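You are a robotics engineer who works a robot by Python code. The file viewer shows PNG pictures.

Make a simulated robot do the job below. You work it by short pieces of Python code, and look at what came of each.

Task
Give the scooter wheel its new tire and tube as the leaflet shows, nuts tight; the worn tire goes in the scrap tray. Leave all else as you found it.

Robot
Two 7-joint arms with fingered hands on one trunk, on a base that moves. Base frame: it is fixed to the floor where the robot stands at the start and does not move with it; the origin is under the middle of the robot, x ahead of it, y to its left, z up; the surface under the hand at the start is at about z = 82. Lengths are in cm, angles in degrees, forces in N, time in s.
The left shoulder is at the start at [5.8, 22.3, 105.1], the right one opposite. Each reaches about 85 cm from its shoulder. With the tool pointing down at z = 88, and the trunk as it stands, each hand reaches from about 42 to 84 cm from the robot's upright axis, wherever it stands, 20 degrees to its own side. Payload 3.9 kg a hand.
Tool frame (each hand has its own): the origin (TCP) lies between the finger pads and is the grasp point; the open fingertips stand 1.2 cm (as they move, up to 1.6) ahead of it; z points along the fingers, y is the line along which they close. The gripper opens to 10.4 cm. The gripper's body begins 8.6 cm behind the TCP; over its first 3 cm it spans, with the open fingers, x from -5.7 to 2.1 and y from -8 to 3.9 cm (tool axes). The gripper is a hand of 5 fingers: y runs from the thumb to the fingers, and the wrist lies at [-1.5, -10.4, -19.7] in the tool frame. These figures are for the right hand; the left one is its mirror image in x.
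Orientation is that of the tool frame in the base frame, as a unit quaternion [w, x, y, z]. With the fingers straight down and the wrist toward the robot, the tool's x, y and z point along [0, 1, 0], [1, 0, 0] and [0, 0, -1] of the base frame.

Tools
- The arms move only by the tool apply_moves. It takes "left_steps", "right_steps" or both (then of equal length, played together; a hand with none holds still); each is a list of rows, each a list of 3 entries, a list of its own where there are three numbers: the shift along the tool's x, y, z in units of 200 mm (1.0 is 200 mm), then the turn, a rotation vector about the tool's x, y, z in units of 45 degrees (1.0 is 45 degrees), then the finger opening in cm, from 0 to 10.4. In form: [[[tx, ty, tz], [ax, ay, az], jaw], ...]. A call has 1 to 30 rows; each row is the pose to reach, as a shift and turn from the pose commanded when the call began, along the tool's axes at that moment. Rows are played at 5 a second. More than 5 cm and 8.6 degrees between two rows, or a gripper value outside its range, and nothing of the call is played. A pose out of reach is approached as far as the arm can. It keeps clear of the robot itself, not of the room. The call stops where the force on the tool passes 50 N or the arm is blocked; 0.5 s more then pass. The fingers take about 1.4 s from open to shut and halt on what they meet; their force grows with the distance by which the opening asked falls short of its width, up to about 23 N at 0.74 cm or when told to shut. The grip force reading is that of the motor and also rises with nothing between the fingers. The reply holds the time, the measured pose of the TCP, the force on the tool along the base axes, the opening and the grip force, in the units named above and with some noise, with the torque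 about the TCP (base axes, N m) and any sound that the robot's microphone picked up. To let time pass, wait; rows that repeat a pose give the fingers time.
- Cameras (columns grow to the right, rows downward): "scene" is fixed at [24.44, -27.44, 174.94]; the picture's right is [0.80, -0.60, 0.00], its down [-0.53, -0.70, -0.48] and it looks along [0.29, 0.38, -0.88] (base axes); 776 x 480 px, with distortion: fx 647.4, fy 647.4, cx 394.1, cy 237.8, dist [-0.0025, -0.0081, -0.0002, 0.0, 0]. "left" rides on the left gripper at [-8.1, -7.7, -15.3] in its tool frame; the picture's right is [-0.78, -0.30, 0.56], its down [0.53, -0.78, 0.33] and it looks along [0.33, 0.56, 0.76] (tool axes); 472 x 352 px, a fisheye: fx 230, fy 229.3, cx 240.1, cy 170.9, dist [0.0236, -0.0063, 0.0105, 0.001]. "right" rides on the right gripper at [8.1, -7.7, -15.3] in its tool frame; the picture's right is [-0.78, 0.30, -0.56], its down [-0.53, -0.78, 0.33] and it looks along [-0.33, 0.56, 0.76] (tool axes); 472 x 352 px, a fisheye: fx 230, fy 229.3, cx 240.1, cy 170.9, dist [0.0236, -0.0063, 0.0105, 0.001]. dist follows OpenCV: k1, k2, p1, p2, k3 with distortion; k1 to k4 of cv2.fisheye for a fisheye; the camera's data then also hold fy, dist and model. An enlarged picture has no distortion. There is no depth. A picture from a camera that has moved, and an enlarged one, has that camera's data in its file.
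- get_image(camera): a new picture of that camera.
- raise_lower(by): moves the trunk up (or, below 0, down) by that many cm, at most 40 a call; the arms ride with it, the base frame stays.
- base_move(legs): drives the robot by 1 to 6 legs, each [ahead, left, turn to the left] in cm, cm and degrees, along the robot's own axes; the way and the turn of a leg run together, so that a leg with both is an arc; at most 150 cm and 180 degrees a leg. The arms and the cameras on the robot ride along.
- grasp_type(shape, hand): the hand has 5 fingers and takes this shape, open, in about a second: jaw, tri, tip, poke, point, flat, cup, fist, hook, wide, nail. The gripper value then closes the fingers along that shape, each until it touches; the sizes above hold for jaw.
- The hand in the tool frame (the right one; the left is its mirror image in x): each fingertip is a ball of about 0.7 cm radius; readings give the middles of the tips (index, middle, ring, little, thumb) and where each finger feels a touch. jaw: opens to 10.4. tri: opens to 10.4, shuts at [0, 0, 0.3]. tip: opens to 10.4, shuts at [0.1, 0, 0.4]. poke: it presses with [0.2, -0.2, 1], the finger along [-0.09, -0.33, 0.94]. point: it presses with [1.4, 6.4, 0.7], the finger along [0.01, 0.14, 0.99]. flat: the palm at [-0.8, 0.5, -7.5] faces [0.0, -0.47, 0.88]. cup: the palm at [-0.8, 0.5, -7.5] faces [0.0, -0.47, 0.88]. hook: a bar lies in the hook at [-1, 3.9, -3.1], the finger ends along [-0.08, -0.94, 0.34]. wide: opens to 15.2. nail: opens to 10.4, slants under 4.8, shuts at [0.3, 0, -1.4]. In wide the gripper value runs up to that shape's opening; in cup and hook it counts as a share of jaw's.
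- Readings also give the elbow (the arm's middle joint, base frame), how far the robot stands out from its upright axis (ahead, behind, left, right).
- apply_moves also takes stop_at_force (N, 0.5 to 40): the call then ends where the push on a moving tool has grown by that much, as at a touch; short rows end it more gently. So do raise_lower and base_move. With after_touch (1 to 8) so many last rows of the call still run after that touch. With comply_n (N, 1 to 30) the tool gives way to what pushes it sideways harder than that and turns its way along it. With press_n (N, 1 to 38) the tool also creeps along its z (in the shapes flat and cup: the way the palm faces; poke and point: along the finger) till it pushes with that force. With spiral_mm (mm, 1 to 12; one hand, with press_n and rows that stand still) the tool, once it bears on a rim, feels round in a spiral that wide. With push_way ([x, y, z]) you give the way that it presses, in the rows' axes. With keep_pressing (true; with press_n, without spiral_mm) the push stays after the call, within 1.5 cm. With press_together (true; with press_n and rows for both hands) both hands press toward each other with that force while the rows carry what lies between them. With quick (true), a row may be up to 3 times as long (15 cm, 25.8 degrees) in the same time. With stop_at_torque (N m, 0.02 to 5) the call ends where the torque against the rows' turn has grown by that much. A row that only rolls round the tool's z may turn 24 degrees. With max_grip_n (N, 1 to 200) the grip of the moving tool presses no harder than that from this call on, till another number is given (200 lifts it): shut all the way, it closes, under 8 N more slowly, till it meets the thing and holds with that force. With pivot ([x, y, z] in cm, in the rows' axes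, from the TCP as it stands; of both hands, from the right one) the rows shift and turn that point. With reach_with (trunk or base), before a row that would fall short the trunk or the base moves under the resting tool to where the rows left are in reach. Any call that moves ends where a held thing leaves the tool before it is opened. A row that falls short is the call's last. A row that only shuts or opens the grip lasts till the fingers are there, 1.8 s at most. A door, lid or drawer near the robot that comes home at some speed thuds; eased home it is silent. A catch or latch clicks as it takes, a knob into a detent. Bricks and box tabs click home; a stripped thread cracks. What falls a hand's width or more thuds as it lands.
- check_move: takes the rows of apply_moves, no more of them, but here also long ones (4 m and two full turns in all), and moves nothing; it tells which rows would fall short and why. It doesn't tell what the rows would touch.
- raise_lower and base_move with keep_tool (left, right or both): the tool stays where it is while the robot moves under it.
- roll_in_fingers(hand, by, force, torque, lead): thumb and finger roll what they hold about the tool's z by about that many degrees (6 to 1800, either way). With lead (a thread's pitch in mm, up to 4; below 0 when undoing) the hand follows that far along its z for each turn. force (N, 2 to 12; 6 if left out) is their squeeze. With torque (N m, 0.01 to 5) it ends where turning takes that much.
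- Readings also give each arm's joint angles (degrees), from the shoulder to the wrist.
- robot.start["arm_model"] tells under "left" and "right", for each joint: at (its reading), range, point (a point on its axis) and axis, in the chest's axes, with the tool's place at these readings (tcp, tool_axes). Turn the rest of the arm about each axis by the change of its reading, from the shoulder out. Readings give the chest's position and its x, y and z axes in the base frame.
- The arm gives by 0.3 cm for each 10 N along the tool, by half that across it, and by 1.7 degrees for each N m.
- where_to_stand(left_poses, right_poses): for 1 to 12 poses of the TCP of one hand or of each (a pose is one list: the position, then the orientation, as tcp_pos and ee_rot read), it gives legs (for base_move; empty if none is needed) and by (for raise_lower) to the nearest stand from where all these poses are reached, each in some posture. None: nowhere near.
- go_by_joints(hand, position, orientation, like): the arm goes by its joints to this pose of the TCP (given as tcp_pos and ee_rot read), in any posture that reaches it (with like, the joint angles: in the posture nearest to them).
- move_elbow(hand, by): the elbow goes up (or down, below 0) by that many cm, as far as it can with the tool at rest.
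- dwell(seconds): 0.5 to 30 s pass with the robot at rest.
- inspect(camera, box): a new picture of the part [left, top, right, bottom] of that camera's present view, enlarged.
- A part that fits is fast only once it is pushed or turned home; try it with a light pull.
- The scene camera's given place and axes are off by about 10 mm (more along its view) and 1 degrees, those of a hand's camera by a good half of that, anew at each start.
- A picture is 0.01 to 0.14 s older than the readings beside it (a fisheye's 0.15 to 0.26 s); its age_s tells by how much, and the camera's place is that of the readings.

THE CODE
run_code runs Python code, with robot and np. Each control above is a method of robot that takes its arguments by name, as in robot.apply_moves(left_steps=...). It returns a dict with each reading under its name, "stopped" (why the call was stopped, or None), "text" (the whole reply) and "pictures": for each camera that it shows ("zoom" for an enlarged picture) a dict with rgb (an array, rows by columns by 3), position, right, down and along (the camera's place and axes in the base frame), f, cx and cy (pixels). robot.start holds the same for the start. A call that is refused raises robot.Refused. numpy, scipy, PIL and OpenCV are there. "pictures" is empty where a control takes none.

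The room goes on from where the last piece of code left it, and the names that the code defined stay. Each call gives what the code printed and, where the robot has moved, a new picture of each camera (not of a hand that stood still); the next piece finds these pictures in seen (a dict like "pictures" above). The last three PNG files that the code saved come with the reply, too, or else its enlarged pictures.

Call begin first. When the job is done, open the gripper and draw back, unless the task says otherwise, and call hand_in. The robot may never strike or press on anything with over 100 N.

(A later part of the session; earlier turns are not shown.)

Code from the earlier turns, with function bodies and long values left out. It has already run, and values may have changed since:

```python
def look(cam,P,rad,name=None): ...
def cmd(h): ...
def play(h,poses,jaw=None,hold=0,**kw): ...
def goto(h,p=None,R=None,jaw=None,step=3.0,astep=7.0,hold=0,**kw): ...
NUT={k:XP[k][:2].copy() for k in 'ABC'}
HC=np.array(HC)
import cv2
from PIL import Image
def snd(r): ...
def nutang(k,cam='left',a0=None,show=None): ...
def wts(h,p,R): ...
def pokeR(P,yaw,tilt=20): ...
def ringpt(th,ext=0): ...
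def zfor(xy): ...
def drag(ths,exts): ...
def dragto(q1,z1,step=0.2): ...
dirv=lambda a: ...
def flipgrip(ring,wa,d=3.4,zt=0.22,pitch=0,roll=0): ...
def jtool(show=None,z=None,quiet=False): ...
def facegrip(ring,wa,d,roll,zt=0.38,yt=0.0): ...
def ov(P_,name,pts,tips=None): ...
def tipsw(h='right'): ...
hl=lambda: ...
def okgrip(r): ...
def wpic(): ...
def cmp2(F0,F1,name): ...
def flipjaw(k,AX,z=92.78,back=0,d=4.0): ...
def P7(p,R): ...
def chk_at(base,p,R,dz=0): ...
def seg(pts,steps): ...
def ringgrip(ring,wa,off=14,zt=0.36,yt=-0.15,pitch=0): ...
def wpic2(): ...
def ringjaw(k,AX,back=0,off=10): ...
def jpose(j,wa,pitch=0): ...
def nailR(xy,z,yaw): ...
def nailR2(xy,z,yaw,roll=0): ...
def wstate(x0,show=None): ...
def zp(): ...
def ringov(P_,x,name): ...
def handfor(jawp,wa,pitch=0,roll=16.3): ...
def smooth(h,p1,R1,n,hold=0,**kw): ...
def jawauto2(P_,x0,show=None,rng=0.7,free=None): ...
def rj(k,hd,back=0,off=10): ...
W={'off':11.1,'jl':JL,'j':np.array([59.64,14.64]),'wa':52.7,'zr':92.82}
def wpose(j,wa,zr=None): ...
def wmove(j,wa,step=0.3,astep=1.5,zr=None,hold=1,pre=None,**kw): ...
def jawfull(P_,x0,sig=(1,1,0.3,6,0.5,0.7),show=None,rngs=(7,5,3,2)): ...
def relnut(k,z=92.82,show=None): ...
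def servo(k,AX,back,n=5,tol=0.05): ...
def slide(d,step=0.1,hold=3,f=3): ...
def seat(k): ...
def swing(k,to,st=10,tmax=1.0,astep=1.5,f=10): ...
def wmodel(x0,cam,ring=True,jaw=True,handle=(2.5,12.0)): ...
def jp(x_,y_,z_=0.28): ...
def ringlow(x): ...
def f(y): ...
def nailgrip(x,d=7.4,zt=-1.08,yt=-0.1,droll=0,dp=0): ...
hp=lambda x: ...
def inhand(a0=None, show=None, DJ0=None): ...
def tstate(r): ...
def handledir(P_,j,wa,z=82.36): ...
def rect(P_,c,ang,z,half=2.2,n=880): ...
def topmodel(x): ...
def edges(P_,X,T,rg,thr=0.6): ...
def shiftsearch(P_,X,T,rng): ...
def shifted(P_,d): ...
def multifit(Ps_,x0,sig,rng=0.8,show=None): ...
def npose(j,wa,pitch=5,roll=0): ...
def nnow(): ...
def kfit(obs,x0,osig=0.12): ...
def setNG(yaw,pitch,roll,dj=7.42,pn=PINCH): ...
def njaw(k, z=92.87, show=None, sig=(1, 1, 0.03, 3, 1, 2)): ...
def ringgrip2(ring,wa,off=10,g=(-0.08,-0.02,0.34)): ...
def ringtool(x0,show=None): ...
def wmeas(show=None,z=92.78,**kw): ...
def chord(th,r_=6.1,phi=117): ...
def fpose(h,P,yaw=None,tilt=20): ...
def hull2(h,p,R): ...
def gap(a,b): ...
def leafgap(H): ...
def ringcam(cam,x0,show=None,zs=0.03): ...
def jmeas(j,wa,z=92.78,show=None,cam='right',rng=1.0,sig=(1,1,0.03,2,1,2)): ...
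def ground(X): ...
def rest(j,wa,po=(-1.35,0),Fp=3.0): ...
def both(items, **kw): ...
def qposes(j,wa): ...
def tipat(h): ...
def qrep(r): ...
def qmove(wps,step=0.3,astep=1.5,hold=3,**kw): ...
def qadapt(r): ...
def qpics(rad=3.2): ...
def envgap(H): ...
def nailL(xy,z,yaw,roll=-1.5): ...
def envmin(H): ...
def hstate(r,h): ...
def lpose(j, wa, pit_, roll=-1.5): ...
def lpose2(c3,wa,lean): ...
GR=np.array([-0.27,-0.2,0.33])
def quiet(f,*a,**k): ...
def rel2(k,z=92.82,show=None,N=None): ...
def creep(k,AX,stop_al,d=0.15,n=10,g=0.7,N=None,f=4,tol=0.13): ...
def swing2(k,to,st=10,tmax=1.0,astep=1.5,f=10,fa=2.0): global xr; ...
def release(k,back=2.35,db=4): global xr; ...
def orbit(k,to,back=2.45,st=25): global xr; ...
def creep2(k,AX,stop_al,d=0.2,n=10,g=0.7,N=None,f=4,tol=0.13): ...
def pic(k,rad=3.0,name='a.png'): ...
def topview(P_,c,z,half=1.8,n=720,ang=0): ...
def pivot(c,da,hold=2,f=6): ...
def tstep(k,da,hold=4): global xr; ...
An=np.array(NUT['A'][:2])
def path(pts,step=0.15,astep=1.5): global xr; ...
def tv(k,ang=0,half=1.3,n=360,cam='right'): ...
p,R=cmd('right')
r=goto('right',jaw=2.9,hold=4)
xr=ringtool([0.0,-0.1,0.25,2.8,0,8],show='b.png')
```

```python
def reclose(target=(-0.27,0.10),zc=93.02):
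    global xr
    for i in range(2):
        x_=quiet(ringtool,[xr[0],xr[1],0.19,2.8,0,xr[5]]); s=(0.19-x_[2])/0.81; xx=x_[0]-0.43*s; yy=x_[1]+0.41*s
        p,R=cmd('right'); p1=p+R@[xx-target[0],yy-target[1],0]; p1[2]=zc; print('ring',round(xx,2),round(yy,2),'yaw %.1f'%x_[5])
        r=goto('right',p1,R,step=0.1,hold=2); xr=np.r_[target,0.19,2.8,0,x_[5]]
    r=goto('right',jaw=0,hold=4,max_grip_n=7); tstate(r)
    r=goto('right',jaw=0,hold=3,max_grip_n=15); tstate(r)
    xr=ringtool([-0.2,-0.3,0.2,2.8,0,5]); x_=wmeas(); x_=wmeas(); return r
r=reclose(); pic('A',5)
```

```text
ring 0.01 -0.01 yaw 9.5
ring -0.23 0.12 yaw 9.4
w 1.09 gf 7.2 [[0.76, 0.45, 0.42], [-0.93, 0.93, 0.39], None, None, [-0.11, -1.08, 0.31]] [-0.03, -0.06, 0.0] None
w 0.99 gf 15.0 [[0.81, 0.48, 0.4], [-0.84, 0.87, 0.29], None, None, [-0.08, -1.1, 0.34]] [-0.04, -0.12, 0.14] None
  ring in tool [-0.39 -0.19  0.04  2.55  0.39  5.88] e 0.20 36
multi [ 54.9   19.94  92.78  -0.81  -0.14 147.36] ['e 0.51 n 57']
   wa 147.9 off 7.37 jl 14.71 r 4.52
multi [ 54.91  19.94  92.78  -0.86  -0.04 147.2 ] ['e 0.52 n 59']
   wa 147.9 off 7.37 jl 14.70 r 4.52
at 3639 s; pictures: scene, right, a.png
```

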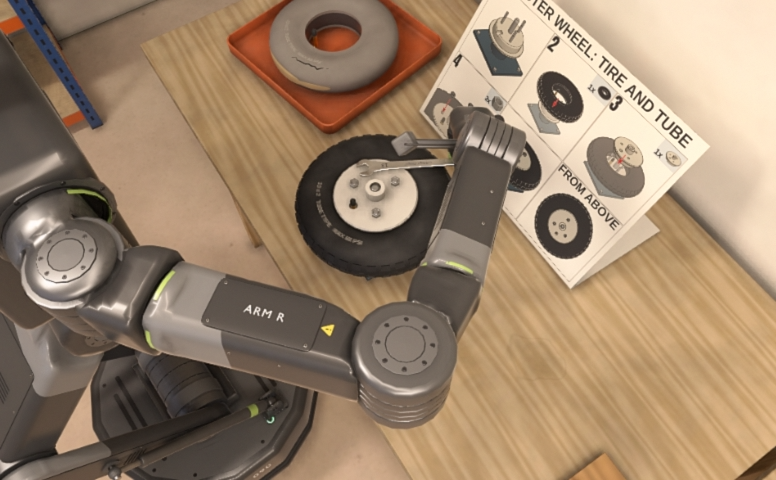

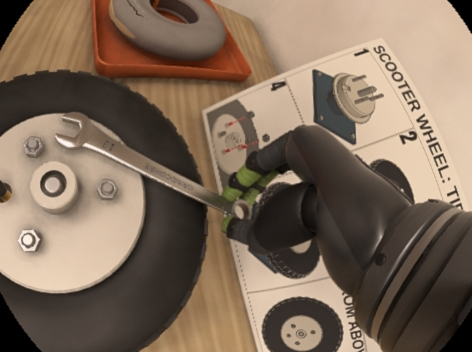

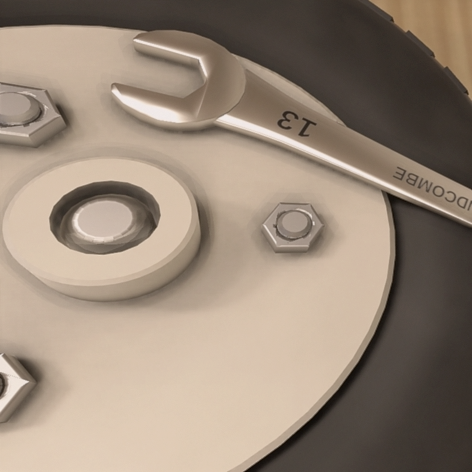

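```python
xr=ringtool(xr,show='b.png')
r=goto('right',jaw=2.9,hold=4)
r=reclose(target=(-0.17,0.10)); xr=ringtool(xr,show='a.png')
```

```text
ring in tool [-0.39 -0.2   0.04  2.64  0.49  5.79] e 0.11 36
ring -0.47 -0.13 yaw 5.8
ring -0.1 0.03 yaw 6.7
w 1.03 gf 6.2 [[0.71, 0.63, 0.41], [-0.62, 1.01, 0.45], None, None, [0.02, -0.93, 0.28]] [0.24, -0.04, 0.4] None
w 1.05 gf 15.0 [[0.82, 0.71, 0.38], [-0.71, 0.96, 0.27], None, None, [0.01, -0.88, 0.24]] [0.49, -0.03, 0.34] None
  ring in tool [-0.12 -0.11  0.06  2.48  0.03  4.95] e 0.12 32
multi [ 55.06  20.33  92.78  -1.35  -0.15 145.04] ['e 0.50 n 58']
   wa 145.1 off 4.56 jl 14.99 r 4.94
multi [ 55.06  20.33  92.78  -1.38  -0.11 144.9 ] ['e 0.52 n 58']
   wa 145.1 off 4.55 jl 14.99 r 4.94
  ring in tool [-0.13 -0.11  0.06  2.55  0.06  4.76] e 0.18 33
at 3646 s; pictures: scene, right, b.png, a.png
```

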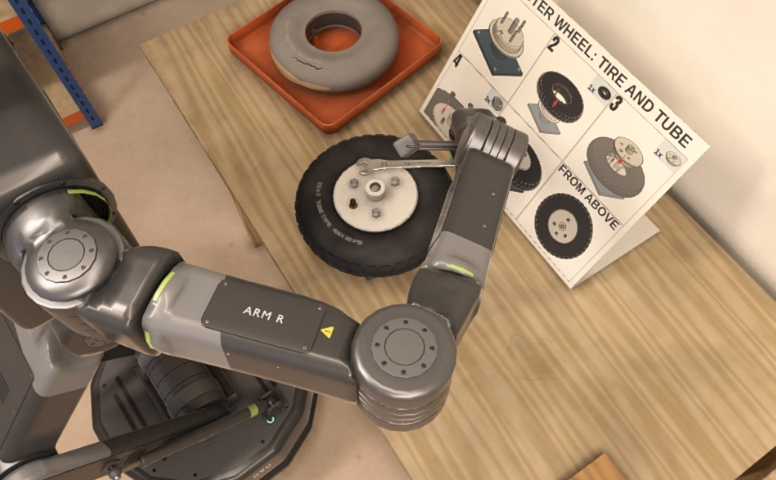

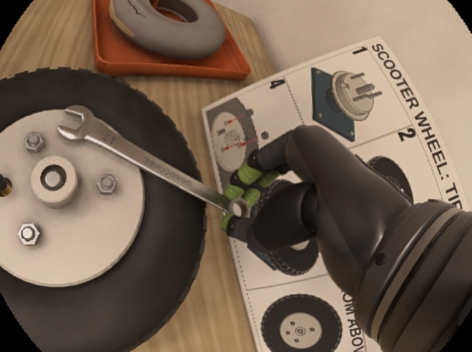

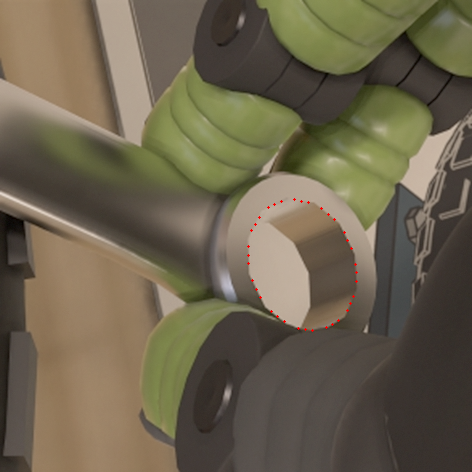

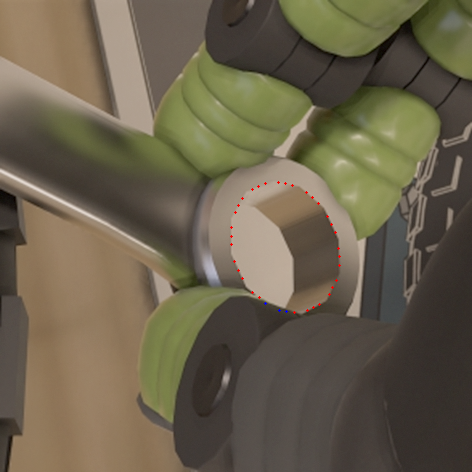

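```python
GR=np.array([-0.21,-0.03,0.21]); W['zr']=92.87; quiet(wmeas)
AX=231.3
r=path([([57.2,18.9],150),([58.2,18.0],183),(An-2.5*dirv(AX),AX-15)])
N=creep2('A',AX,1.25,n=10,g=0.45,d=0.2)
P_=look('right',[*(np.array(NUT['A'][:2])-0.6*dirv(AX)),93.1],2.0); im=topview(P_,N-0.6*dirv(AX),93.1,ang=AX+180,n=540)
for yy in (270-98,270+98): cv2.line(im,(0,yy),(719,yy),(255,0,0),1)
Image.fromarray(im).save('a.png')
```

```text
wa 151.8 j [57.01 18.46] r 4.44 com 10.0 roll -0.3 off 7.0 jl 14.90 ring [-0.05 -0.04  0.01  3.11  6.99] w 1.02 None
wa 186.7 j [58.23 17.05] r 4.84 com 12.3 roll -1.6 off 10.7 jl 14.95 ring [-0.05 -0.03  0.08  3.61  9.3 ] w 0.83 None
wa 214.8 j [58.51 17.57] r 5.28 com 12.7 roll -2.1 off 9.2 jl 15.00 ring [-0.05 -0.05  0.01  3.01  9.6 ] w 1.04 None
nut 51.4 [-0.13 -0.09]
al 2.71 lat 0.32 AX 229.8/229.9 roll -1.9 off 9.3 | Fa 0.2 Fl -0.0 w 1.04 None
al 2.55 lat 0.17 AX 229.8/230.4 roll -0.8 off 9.2 | Fa -0.0 Fl -0.3 w 1.04 None
al 2.26 lat 0.12 AX 229.7/230.7 roll -0.2 off 9.2 | Fa 0.2 Fl -0.1 w 1.04 None
al 2.11 lat -0.01 AX 230.2/231.1 roll -0.2 off 9.4 | Fa 0.3 Fl -0.1 w 1.05 None
al 1.82 lat 0.05 AX 230.3/231.0 roll -0.4 off 9.3 | Fa 0.3 Fl 0.1 w 1.05 None
al 1.47 lat -0.16 AX 231.7/231.9 roll -0.3 off 10.1 | Fa 0.2 Fl -0.1 w 1.05 None
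al 1.36 lat -0.27 AX 231.6/232.2 roll -0.0 off 10.7 | Fa -0.2 Fl -0.2 w 1.05 None
al 1.37 lat -0.27 AX 231.4/232.2 roll 0.1 off 11.2 | Fa 0.4 Fl 0.0 w 1.04 None
al 1.33 lat -0.25 AX 231.8/232.2 roll -0.2 off 11.6 | Fa -0.1 Fl -0.0 w 1.04 None
al 1.25 lat -0.19 AX 231.3/232.0 roll -0.4 off 11.9 | Fa 0.4 Fl 0.3 w 1.03 None
at 3673 s; pictures: scene, right, a.png
```

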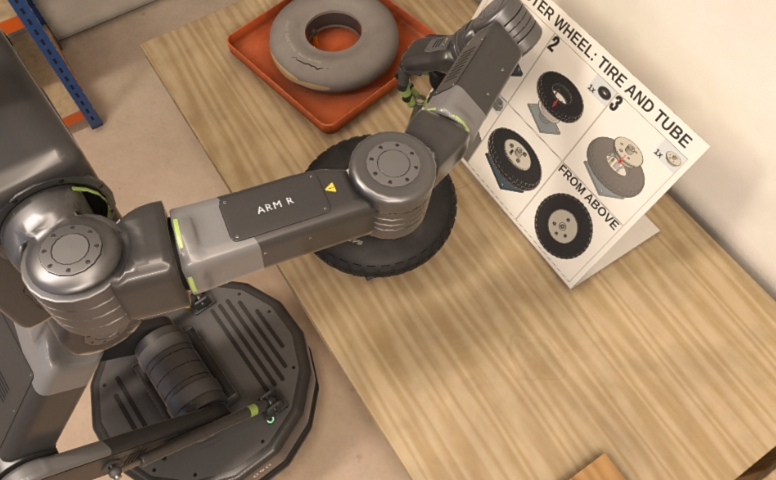

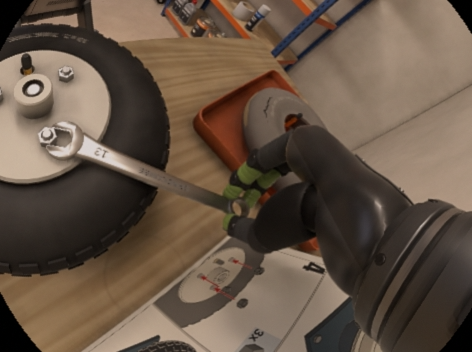

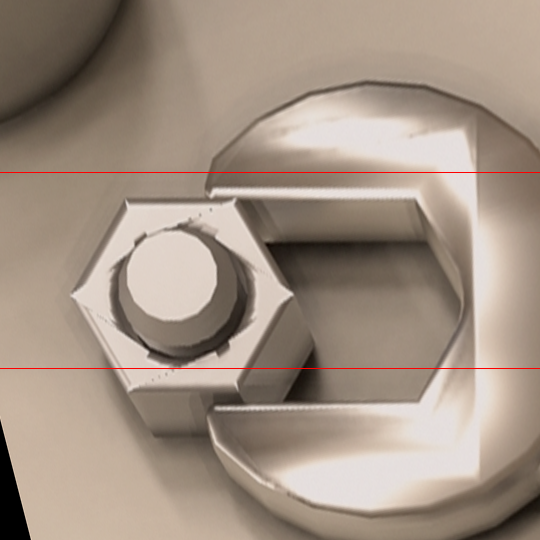

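```python
p,R=cmd('right'); w_=W['wa']; r=pivot(p+R@GR,3.0); W['wa']=w_
r=slide(1.45*dirv(AX),f=4.5)
N,al,lat,AX_,x_=rel2('A'); print(al,lat,AX_); xr=ringtool(xr)
if al<0.35:
    seat('A'); r=swing2('A',W['wa']-110,st=6,tmax=0.62,f=6,fa=2.5)
pic('A')
```

```text
moved [-0.6  -0.85 -0.18] w 1.03 F [1.8, 1.7, -0.6] [[0.63, 0.82, 0.28], [-0.59, 1.05, 0.28], None, None, [0.0, -0.87, 0.38]] stopped in row 15 (right hand): the force on the tool changed by as much as was asked; the commanded pose now lies on the row's line, as far along as the tool got
0.13584113140556506 -0.003606756513224203 231.3279768952225
  ring in tool [-0.03 -0.1  -0.    2.63 -0.06  8.84] e 0.06 35
{'off': np.float64(8.674362908168916), 'jl': np.float64(15.216034311335491), 'j': array([57.219, 15.327]), 'wa': np.float64(216.30678016215177), 'zr': 92.87}
wa 210 T 0.19 Ft 1.58 Fa 1.49 Fz -0.32 w 0.94 gf 14.9 ring [-0.02 -0.05  0.02  2.94  9.58] jl 15.22 [-88.7, -88.8] []
wa 204 T 0.20 Ft 1.77 Fa 3.74 Fz -0.46 w 0.94 gf 15.0 ring [-0.02 -0.04  0.02  3.18  9.25] jl 15.19 [-85.4, -84.9] []
wa 198 T 0.28 Ft 2.28 Fa 1.82 Fz -0.35 w 0.94 gf 15.0 ring [-0.01 -0.03  0.03  3.13  9.75] jl 15.22 [-82.1, -80.5] []
wa 192 T 0.23 Ft 1.83 Fa 2.52 Fz -0.27 w 0.94 gf 15.1 ring [ 0.   -0.04  0.01  3.24  9.96] jl 15.20 [-78.9, -75.8] []
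wa 186 T 0.41 Ft 2.58 Fa 1.19 Fz -0.85 w 0.94 gf 14.9 ring [ 0.   -0.01  0.04  3.2   9.34] jl 15.20 [-74.7, -71.9] []
wa 180 T 0.36 Ft 2.80 Fa 1.78 Fz -0.36 w 0.94 gf 14.8 ring [ 0.   -0.    0.04  3.01  9.74] jl 15.16 [-71.0, -66.5] []
wa 174 T 0.43 Ft 3.37 Fa 2.82 Fz -0.22 w 0.94 gf 14.9 ring [ 0.    0.01  0.03  3.28 10.52] jl 15.14 [-67.0, -60.8] []
wa 168 T 0.35 Ft 2.67 Fa 1.07 Fz -0.59 w 0.94 gf 15.0 ring [-0.01  0.04  0.08  3.06  8.56] jl 15.15 [-62.7, -56.1] []
wa 162 T 0.50 Ft 3.56 Fa 2.36 Fz -0.40 w 0.94 gf 15.1 ring [-0.05  0.09  0.15  2.05 10.69] jl 15.11 [-59.0, -49.4] []
wa 156 T 0.47 Ft 3.68 Fa 3.29 Fz -0.52 w 0.82 gf 15.2 ring [-0.11  0.21  0.41  1.74 10.37] jl 15.10 [-55.3, -42.4] []
at 3694 s; pictures: scene, right, a.png
```

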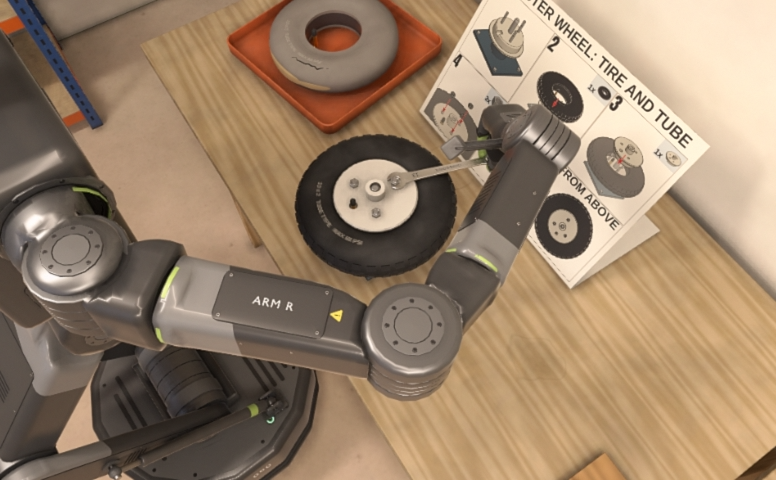

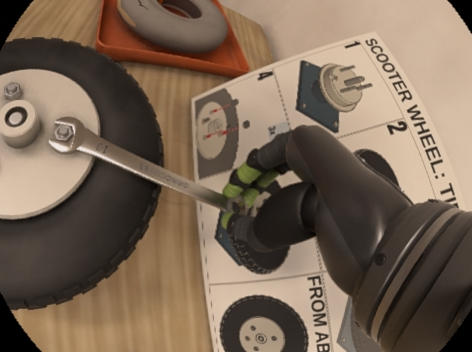

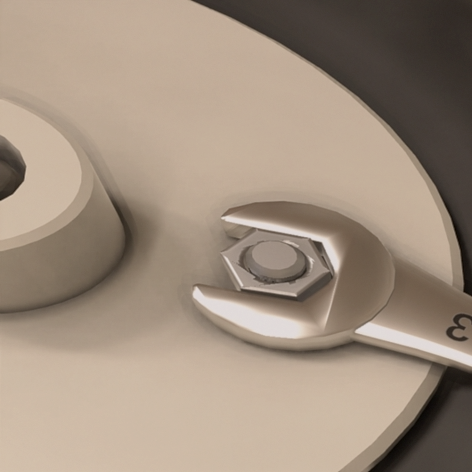

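```python
xr=ringtool([0,0,0.04,3,0,9.5],show='a.png'); r=goto('right',hold=3); tstate(r); print(r['right_fingertips'])
```

```text
ring in tool [ 0.08  0.02  0.07  3.15  0.66 10.11] e 0.11 33
w 0.82 gf 15.3 [[0.83, 0.93, 0.43], [-0.51, 1.04, 0.39], None, None, [0.11, -0.77, 0.32]] [4.03, 2.43, -0.21] None
[[0.96, 1.1, 0.38], [-0.81, 1.33, 0.39], [-2.5, -0.41, -6.52], [-3.73, -0.65, -6.98], [0.03, -1.14, 0.25]]
at 3695 s; pictures: scene, a.png
```

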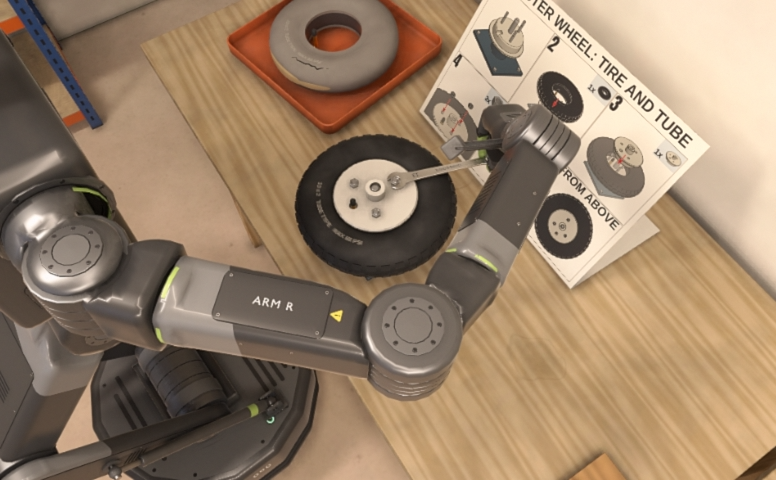

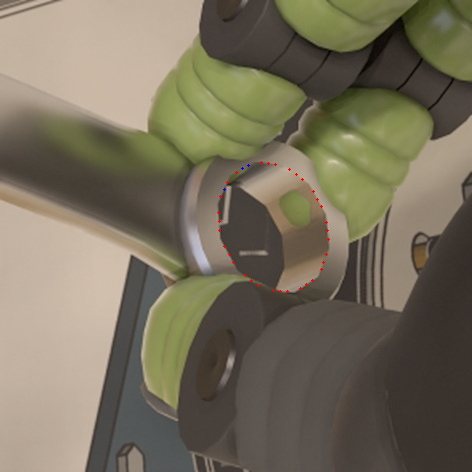

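```python
W['jl']+=0.06
def fine(k,Tend=2.0,big_=3.0,small=0.8,wend=None,fa=2.0,n=40):
    global xr
    T=0; last=[]
    for i in range(n):
        da=-(big_ if T<0.85 else small); w0=W['wa']; m=int(np.ceil(abs(da)/1.0)); W['wa']+=da
        r=play('right',[wpose(W['j'],w0+da*(q+1)/m) for q in range(m)],None,4)
        F=np.array(r['right_mean force']); x_=quiet(ringtool,[xr[0],xr[1],0.07,3,0,9.5]); Fa=-F[:2]@dirv(W['wa']); T=F[:2]@dirv(W['wa']-90)*.151
        print('wa %.1f T %.2f Fa %.1f Fz %.1f ring'%(W['wa'],T,Fa,F[2]),x_.round(2)[[0,1,2,5]],r['right_gripper_width'],r['right_gripper_force'],snd(r)); xr=x_
        if T<0.85: W['jl']+=float(np.clip((Fa-fa)*0.02,-0.05,0.08))
        if T>Tend or snd(r) or r['stopped'] or r['right_gripper_width']<0.6 or x_[0]>0.28 or (wend and W['wa']<wend): break
    return r
r=fine('A',Tend=1.9,wend=100)
xr=ringtool(xr,show='b.png'); pic('A')
```

```text
wa 153.3 T 0.55 Fa 1.8 Fz -0.3 ring [-0.04  0.18  0.26 10.56] 0.87 14.7 []
wa 150.3 T 0.55 Fa 1.3 Fz -0.2 ring [0.04 0.1  0.13 9.44] 0.87 15.3 []
wa 147.3 T 0.68 Fa 1.1 Fz -0.2 ring [ 0.04  0.05  0.05 10.1 ] 0.88 14.9 []
wa 144.3 T 0.56 Fa 0.1 Fz -0.3 ring [ 0.01  0.09  0.11 10.21] 0.93 14.9 []
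wa 141.3 T 0.63 Fa 2.0 Fz -0.7 ring [0.04 0.05 0.03 9.74] 0.93 14.7 []
wa 138.3 T 0.52 Fa 1.5 Fz -0.4 ring [0.04 0.05 0.05 9.57] 0.88 14.8 []
wa 135.3 T 0.64 Fa 1.1 Fz -0.5 ring [0.04 0.06 0.05 9.69] 0.88 15.2 []
wa 132.3 T 0.65 Fa 1.2 Fz -0.5 ring [0.03 0.07 0.07 8.83] 0.87 14.8 []
wa 129.3 T 1.02 Fa 2.4 Fz -0.9 ring [0.02 0.13 0.07 9.56] 0.88 15.3 []
wa 128.5 T 1.39 Fa 1.5 Fz -0.8 ring [ 0.    0.23  0.07 10.37] 0.91 15.2 []
wa 127.7 T 1.63 Fa 0.9 Fz -0.9 ring [ 0.02  0.23  0.07 10.91] 0.86 14.9 []
wa 126.9 T 1.94 Fa 0.6 Fz -1.2 ring [ 0.03  0.31  0.08 11.72] 0.87 15.0 []
  ring in tool [ 0.04  0.3   0.06  3.37  0.62 12.24] e 0.12 36
at 3712 s; pictures: scene, right, b.png, a.png
```

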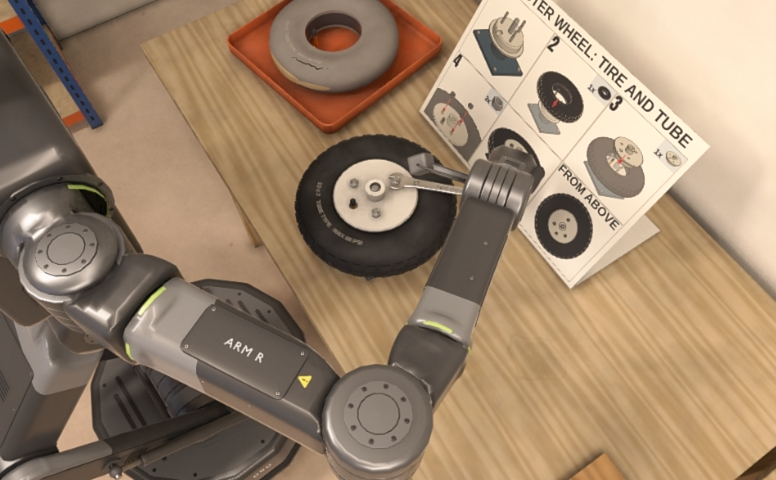

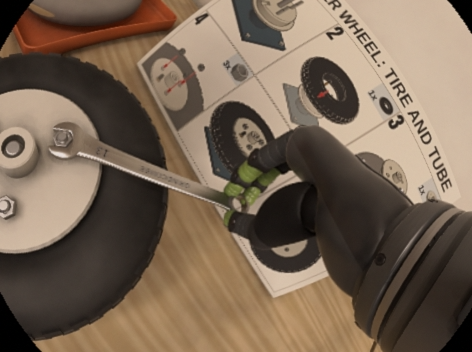

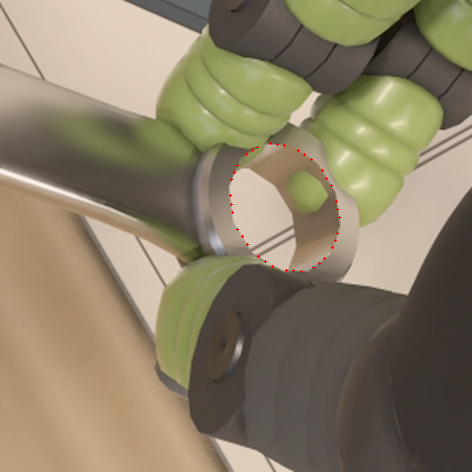

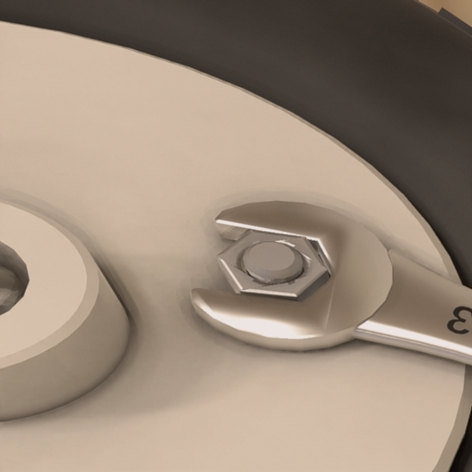

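```python
T,r=tstep('A',-0.9)
r=wmove(W['j'],W['wa']+5.5,astep=0.8,hold=4); print(np.array(r['right_mean force'])[:2]@dirv(W['wa']-90)*.151)
T,r=tstep('A',1.0)
an=release('A',back=2.4,db=3.0)
Image.fromarray(np.hstack([tv('A'),tv('B')])).save('b.png'); pic('A',4)
```

```text
wa 126.0 true 130.4 T 2.40 (Ft*L 2.37) Fa 1.3 ring [ 0.05  0.38  0.07 13.11] 0.96 []
  w 0.88 gf 15.6 F [2.99, -0.15, -0.1] [[0.62, 0.92, 0.37], [-0.61, 1.02, 0.29], None, None, [0.05, -0.8, 0.48]] J [92.5, -44.5, -5.7] []
0.323100262395913
wa 132.5 true 132.1 T 0.14 (Ft*L 0.15) Fa 2.6 ring [ 0.05 -0.04  0.06  9.31] 0.95 []
  w 0.96 gf 14.3 F [2.52, -2.01, -0.36] [[0.84, 0.85, 0.31], [-0.46, 0.89, 0.27], None, None, [0.08, -0.84, 0.26]] J [97.4, -45.8, -13.2] []
  moved [ 2.09 -1.18  0.  ] w 0.77 F [0.08, 0.17, -0.4] [[0.71, 0.8, 0.45], [-0.62, 0.85, 0.2], None, None, [-0.01, -0.81, 0.28]] None
  ring in tool [ 0.08 -0.07  0.07  1.26  0.81  9.93] e 0.22 31
nut A angle 32.0 shift [ 0.01 -0.  ] e 0.34 30 score 86
al 2.29 lat -0.48 AX 151.9 {'off': np.float64(10.314488183549486), 'jl': np.float64(15.11586812040026), 'j': array([59.02 , 13.822]), 'wa': np.float64(137.14690543753233), 'zr': 92.87}
Traceback (most recent call last):
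  File "code432", line 12, in tv
    P_=look(cam,[*NUT[k][:2],93.1],1.8); return topview(P_,NUT[k],93.13,half=half,n=n,ang=ang)
  File "code12", line 11, in look
    return cal(zoomat(cam,P,rad,name,full=full),cam)
               ~~~~~~^^^^^^^^^^^^^^^^^^^^^^^^^^
  File "code8", line 9, in zoomat
    return zoom(cam,b,name)
  File "code5", line 40, in zoom
    r=robot.inspect(camera=cam,box=[int(round(b)) for b in box]); p=r['pictures']['zoom']
Refused: -9 is not a number from 0 to 472
at 3723 s; pictures: scene, right, 6513_zoom.png, 6515_zoom.png, 6517_zoom.png
```

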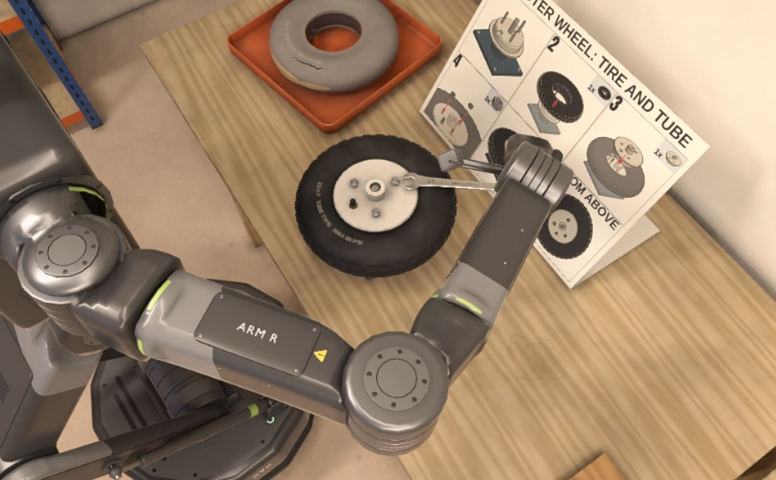

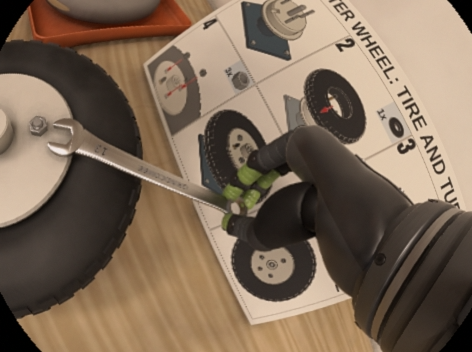

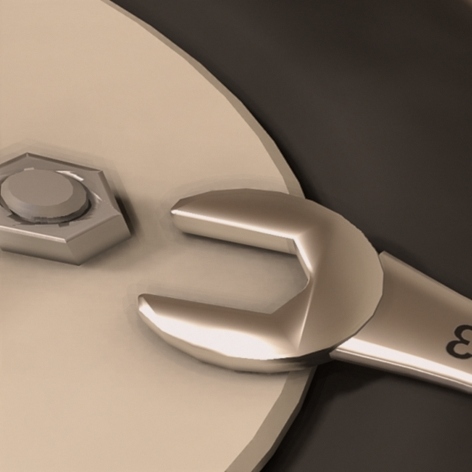

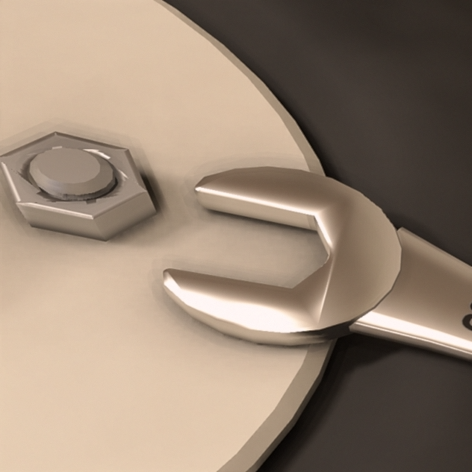

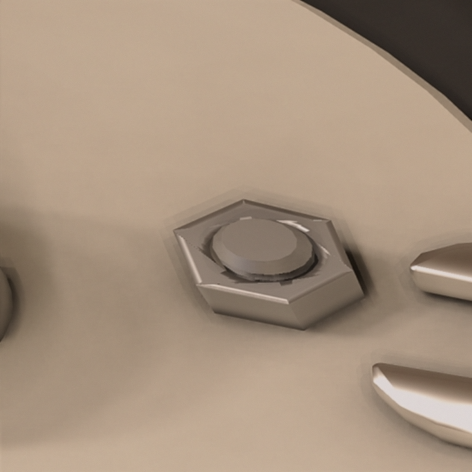

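```python
r=path([([57.5,12.3],145),([55.0,11.5],165),([54.5,11.3],188),([54.4,11.3],207)])
pic('B',5)
```

```text
wa 147.7 j [57.18 11.67] r 5.31 com 12.7 roll -4.2 off 13.0 jl 15.04 ring [ 0.07 -0.03  0.09  0.07 12.92] w 0.83 None
wa 162.7 j [55.04 12.11] r 3.78 com 10.3 roll -3.9 off 10.7 jl 15.17 ring [ 0.14 -0.02  0.04  0.47 12.7 ] w 0.89 None
wa 185.9 j [54.45 11.86] r 3.84 com 8.8 roll -3.0 off 8.6 jl 15.15 ring [ 0.18 -0.03 -0.01  2.22 10.25] w 0.89 None
wa 210.2 j [54.83 10.56] r 5.19 com 7.8 roll -0.8 off 11.8 jl 15.13 ring [ 0.09  0.06  0.06  3.1  12.39] w 0.87 None
at 3739 s; pictures: scene, right, a.png
```

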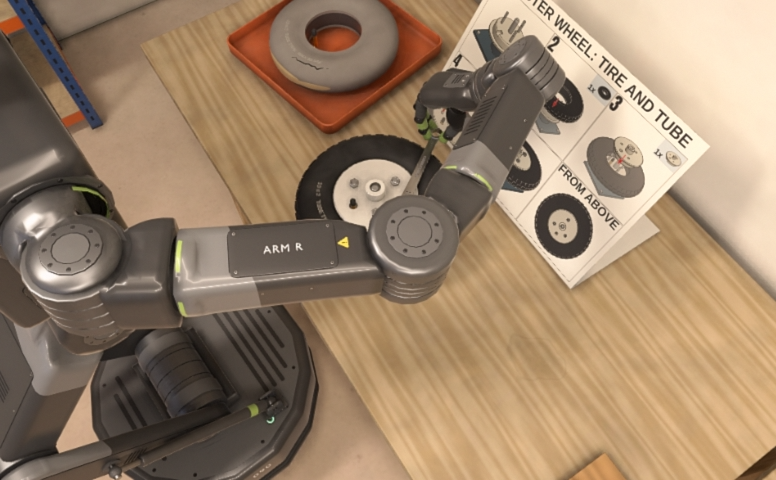

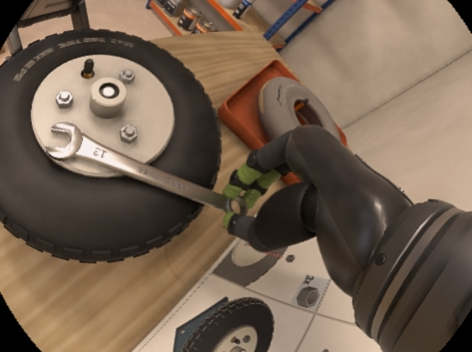

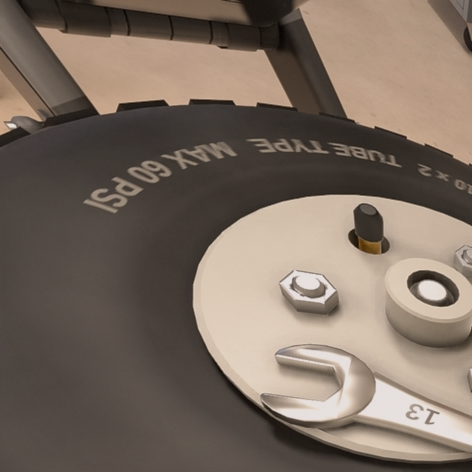

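```python
p,R=cmd('right'); print(p,p+R@GR)
r=goto('right',p-[0,0,0.08],R,step=0.1,hold=1)
r=goto('right',jaw=2.9,hold=4); tstate(r); print(r['right_tcp_pos'],snd(r))
for i in range(3): xr=ringtool([0.1,0.05,0.15,2.8,0,12],show='b.png')
x_=wmeas('a.png')
```

```text
[67.694 18.13  93.084] [67.897 18.177 92.87 ]
w 2.76 gf 0.1 None [0.05, -0.09, -0.01] None
[67.76, 18.02, 93.0] []
  ring in tool [ 0.08 -0.    0.22  3.24 -0.57 11.71] e 0.03 35
  ring in tool [ 0.08 -0.    0.22  3.26 -0.52 11.7 ] e 0.02 35
  ring in tool [ 0.08 -0.    0.22  3.15 -0.71 11.81] e 0.03 36
multi [ 54.71  10.56  92.78  -1.21   0.21 209.18] ['e 0.65 n 56']
   wa 210.0 off 11.60 jl 15.23 r 5.16
at 3742 s; pictures: scene, right, b.png, a.png
```

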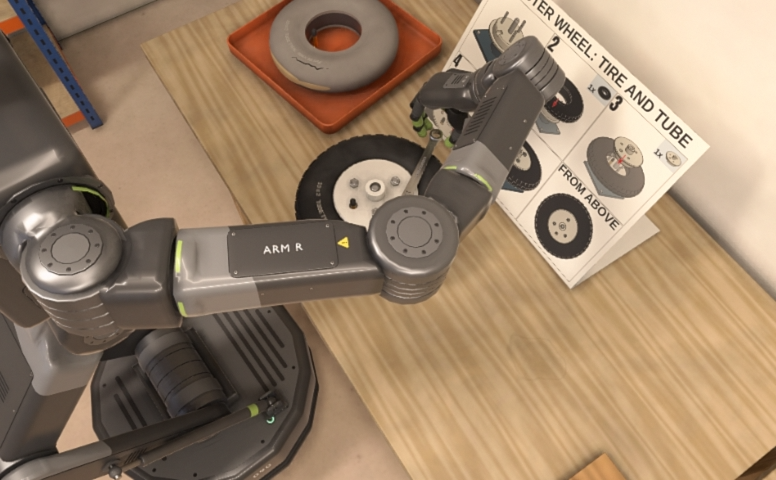

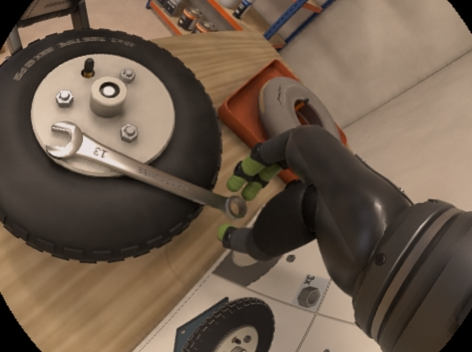

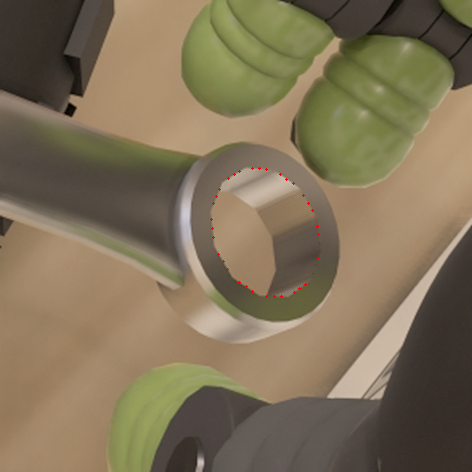

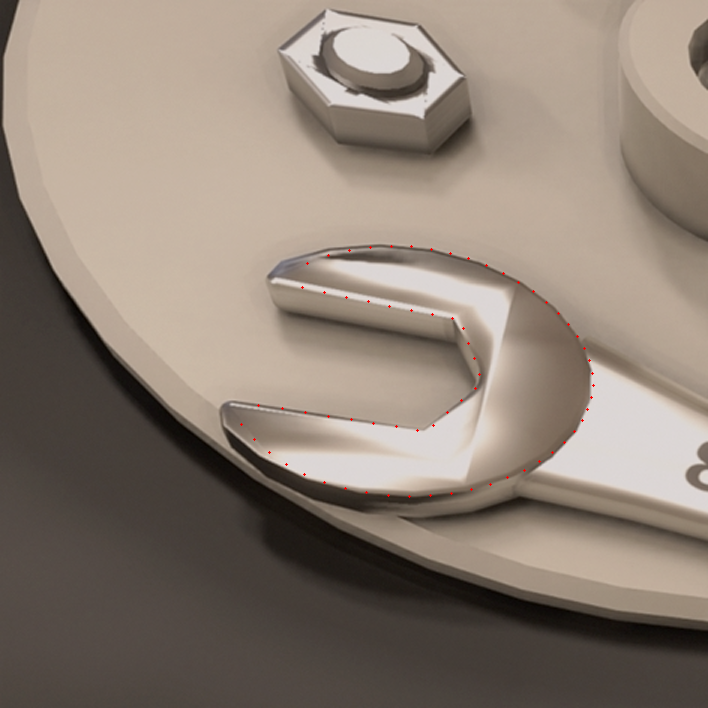

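```python
p,R=cmd('right'); w_=W['wa']; r=pivot(p,2.0); W['wa']=w_; xr[5]=9.7
r=reclose(target=(-0.23,0.10),zc=93.03); xr=ringtool(xr,show='b.png')
print(nutang('B','right'))
```

```text
ring 0.07 -0.0 yaw 9.8
ring -0.28 -0.03 yaw 9.7
w 1.07 gf 7.4 [[0.77, 0.49, 0.46], [-0.82, 0.82, 0.25], None, None, [-0.06, -1.1, 0.3]] [0.13, 0.05, 0.11] None
w 1.0 gf 15.1 [[0.69, 0.61, 0.5], [-0.92, 0.87, 0.34], None, None, [-0.12, -1.04, 0.26]] [0.13, 0.08, -0.11] None
  ring in tool [-0.36 -0.25  0.24  4.95 -0.35  5.43] e 0.09 32
multi [ 54.46  11.26  92.78  -0.07   0.13 205.6 ] ['e 0.37 n 55']
   wa 206.5 off 6.12 jl 14.84 r 4.43
multi [ 54.47  11.26  92.78  -0.19   0.24 205.07] ['e 0.52 n 54']
   wa 206.5 off 6.12 jl 14.83 r 4.43
  ring in tool [-0.38 -0.23  0.28  5.37  0.05  5.33] e 0.22 31
nut B angle 56.6 shift [-0.   -0.09] e 0.41 30 score 90
(np.float64(56.578229594945704), array([-0.002, -0.087]))
at 3748 s; pictures: scene, right, b.png
```

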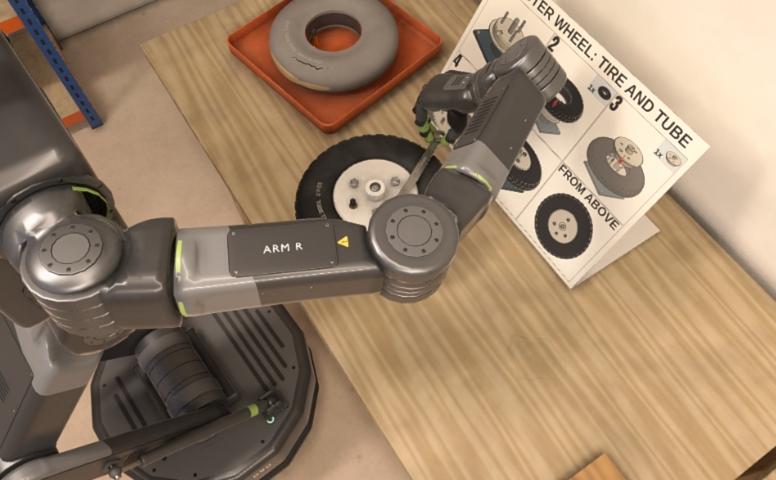

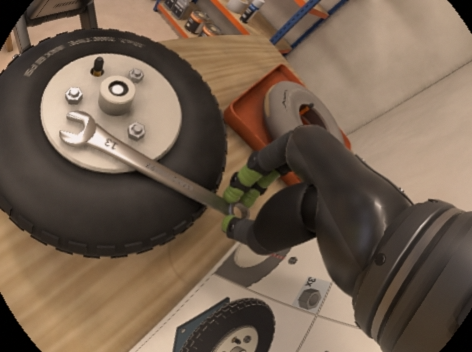

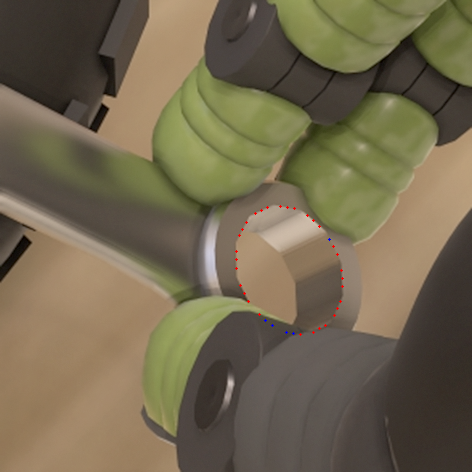

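```python
GR=np.array([-0.38,-0.17,0.38]); W['zr']=92.85; quiet(wmeas)
AX=176.0; Bn=np.array(NUT['B'][:2])
r=path([([54.5,11.5],185),([54.2,12.0],163)])
N=creep2('B',AX,1.75,n=10,g=0.45,d=0.2)
def alpic(k,N,AX,name='a.png'):
    P_=look('right',[*(np.array(NUT[k][:2])-0.8*dirv(AX)),93.1],2.6); im=topview(P_,N-0.8*dirv(AX),93.1,ang=AX+180,n=540,half=2.4)
    for yy in (270-73,270+73): cv2.line(im,(0,yy),(719,yy),(255,0,0),1)
    Image.fromarray(im).save(name)
alpic('B',N,AX)
```

```text
wa 182.5 j [54.62 12.16] r 3.59 com 9.1 roll 1.8 off 3.1 jl 14.82 ring [-0.45 -0.19  0.42  5.07  3.44] w 1.06 None
wa 163.3 j [54.25 11.91] r 3.76 com 9.8 roll 0.9 off 3.3 jl 14.74 ring [-0.42 -0.26  0.33  3.97  3.51] w 0.92 None
nut 57.2 [ 0.04 -0.21]
al 2.68 lat -0.35 AX 177.5/178.4 roll 1.1 off 3.4 | Fa -0.1 Fl 0.1 w 0.92 None
al 2.45 lat -0.07 AX 176.3/176.8 roll 0.4 off 3.0 | Fa 0.2 Fl 0.0 w 0.87 None
al 2.41 lat -0.10 AX 176.7/176.8 roll 0.8 off 3.1 | Fa 0.1 Fl 0.2 w 0.88 None
al 2.03 lat -0.45 AX 178.1/178.3 roll 0.4 off 4.7 | Fa -0.4 Fl -0.3 w 0.88 None
al 1.86 lat -0.48 AX 177.9/178.5 roll 0.0 off 5.8 | Fa -0.1 Fl -0.0 w 0.94 None
al 2.07 lat -0.24 AX 176.9/177.4 roll 0.4 off 5.5 | Fa 0.1 Fl 0.2 w 0.94 None
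al 2.21 lat 0.27 AX 175.4/175.4 roll 0.2 off 3.9 | Fa 0.1 Fl 0.1 w 0.94 None
al 2.20 lat 0.27 AX 175.3/175.4 roll 0.2 off 3.4 | Fa 0.3 Fl 0.4 w 0.95 None
al 2.16 lat 0.24 AX 175.3/175.6 roll 1.0 off 3.1 | Fa -0.2 Fl 0.4 w 0.95 None
al 2.06 lat 0.27 AX 175.2/175.5 roll -0.3 off 2.7 | Fa -0.3 Fl 0.1 w 0.97 None
at 3767 s; pictures: scene, right, a.png
```

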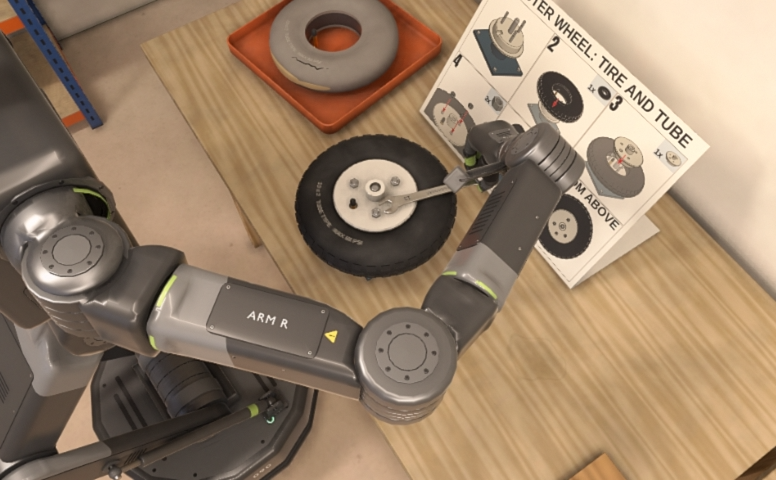

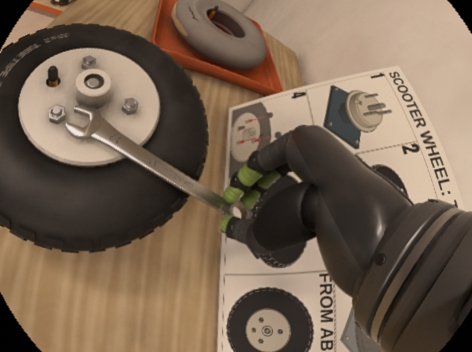

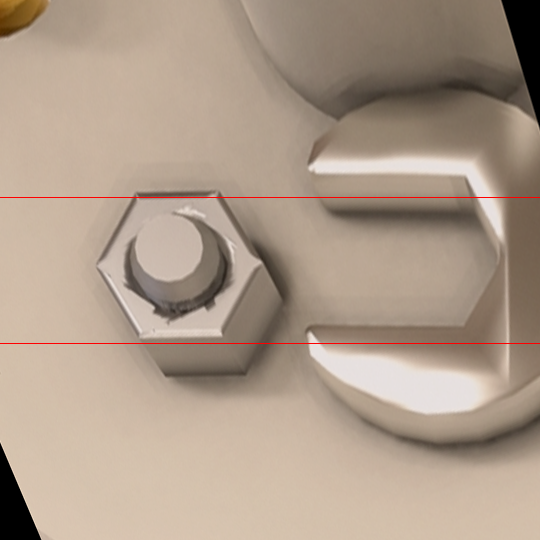

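```python
r=slide(0.9*dirv(AX),f=4,step=0.08)
N,al,lat,AX_,x_=rel2('B'); print(al,lat,AX_); xr=ringtool(xr)
alpic('B',N,AX)
```

```text
moved [-0.62  0.04  0.05] w 0.97 F [1.6, -0.9, 0.3] [[0.67, 0.56, 0.54], [-0.9, 0.89, 0.29], None, None, [-0.09, -0.95, 0.3]] stopped in row 13 (right hand): the force on the tool changed by as much as was asked; the commanded pose now lies on the row's line, as far along as the tool got
1.5507417694149639 0.005306808232346506 177.2646427021622
  ring in tool [-0.41 -0.31  0.26  3.81  0.56  3.09] e 0.05 24
at 3770 s; pictures: scene, right, a.png
```

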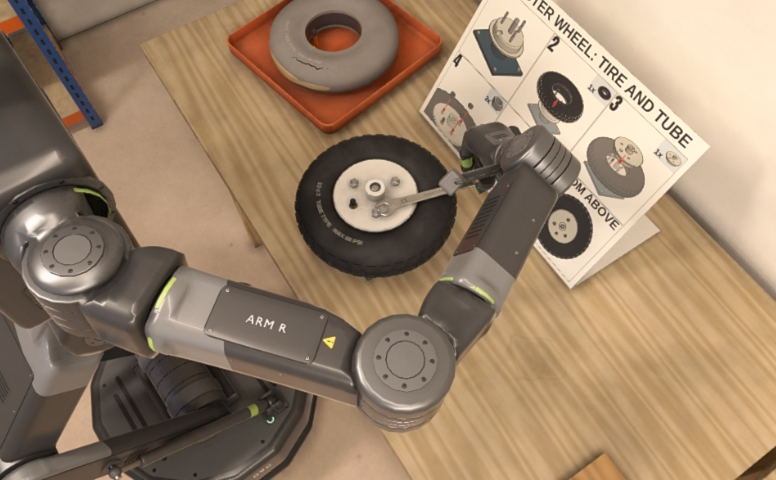

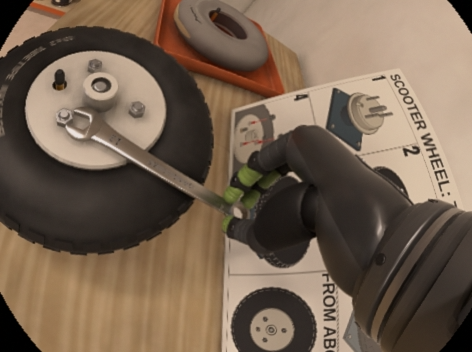

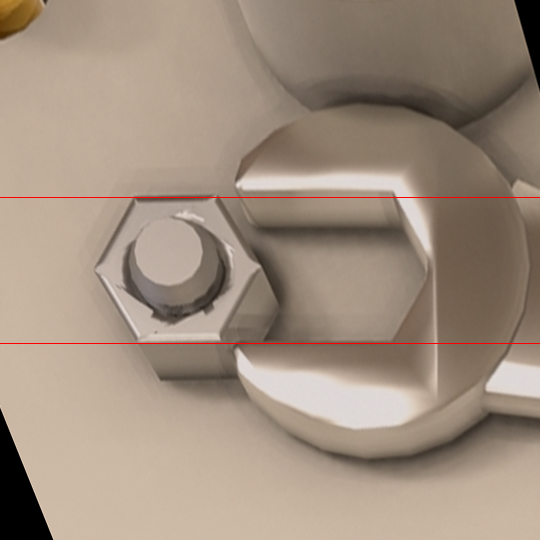

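```python
r=slide(-0.12*dirv(AX),f=5,step=0.08)
p,R=cmd('right'); w_=W['wa']; r=pivot(p+R@GR,1.2,hold=3); W['wa']=w_
N,al,lat,AX_,x_=rel2('B'); print(al,lat,AX_)
alpic('B',N,AX,'b.png')
if abs(lat)<0.16:
    r=slide(0.7*dirv(AX),f=4,step=0.08)
    N,al,lat,AX_,x_=rel2('B'); print(al,lat,AX_); xr=ringtool(xr)
alpic('B',N,AX)
```

```text
moved [ 0.12 -0.01  0.  ] w 0.97 F [0.52, 0.26, -0.33] [[0.76, 0.62, 0.52], [-0.93, 0.87, 0.28], None, None, [-0.04, -1.03, 0.34]] None
1.5487730616037745 0.008102556029310476 176.46624224373454
  moved [-0.3   0.06  0.09] w 0.88 F [0.4, -1.0, -0.1] [[0.97, 0.62, 0.66], [-0.93, 0.94, 0.34], None, None, [-0.13, -1.02, 0.32]] stopped in row 7 (right hand): the force on the tool changed by as much as was asked; the commanded pose now lies on the row's line, as far along as the tool got
1.2457484793304507 -0.04596715254114209 177.22401888194284
  ring in tool [-0.29 -0.33  0.17  3.57 -0.09  3.08] e 0.24 24
at 3774 s; pictures: scene, b.png, a.png
```

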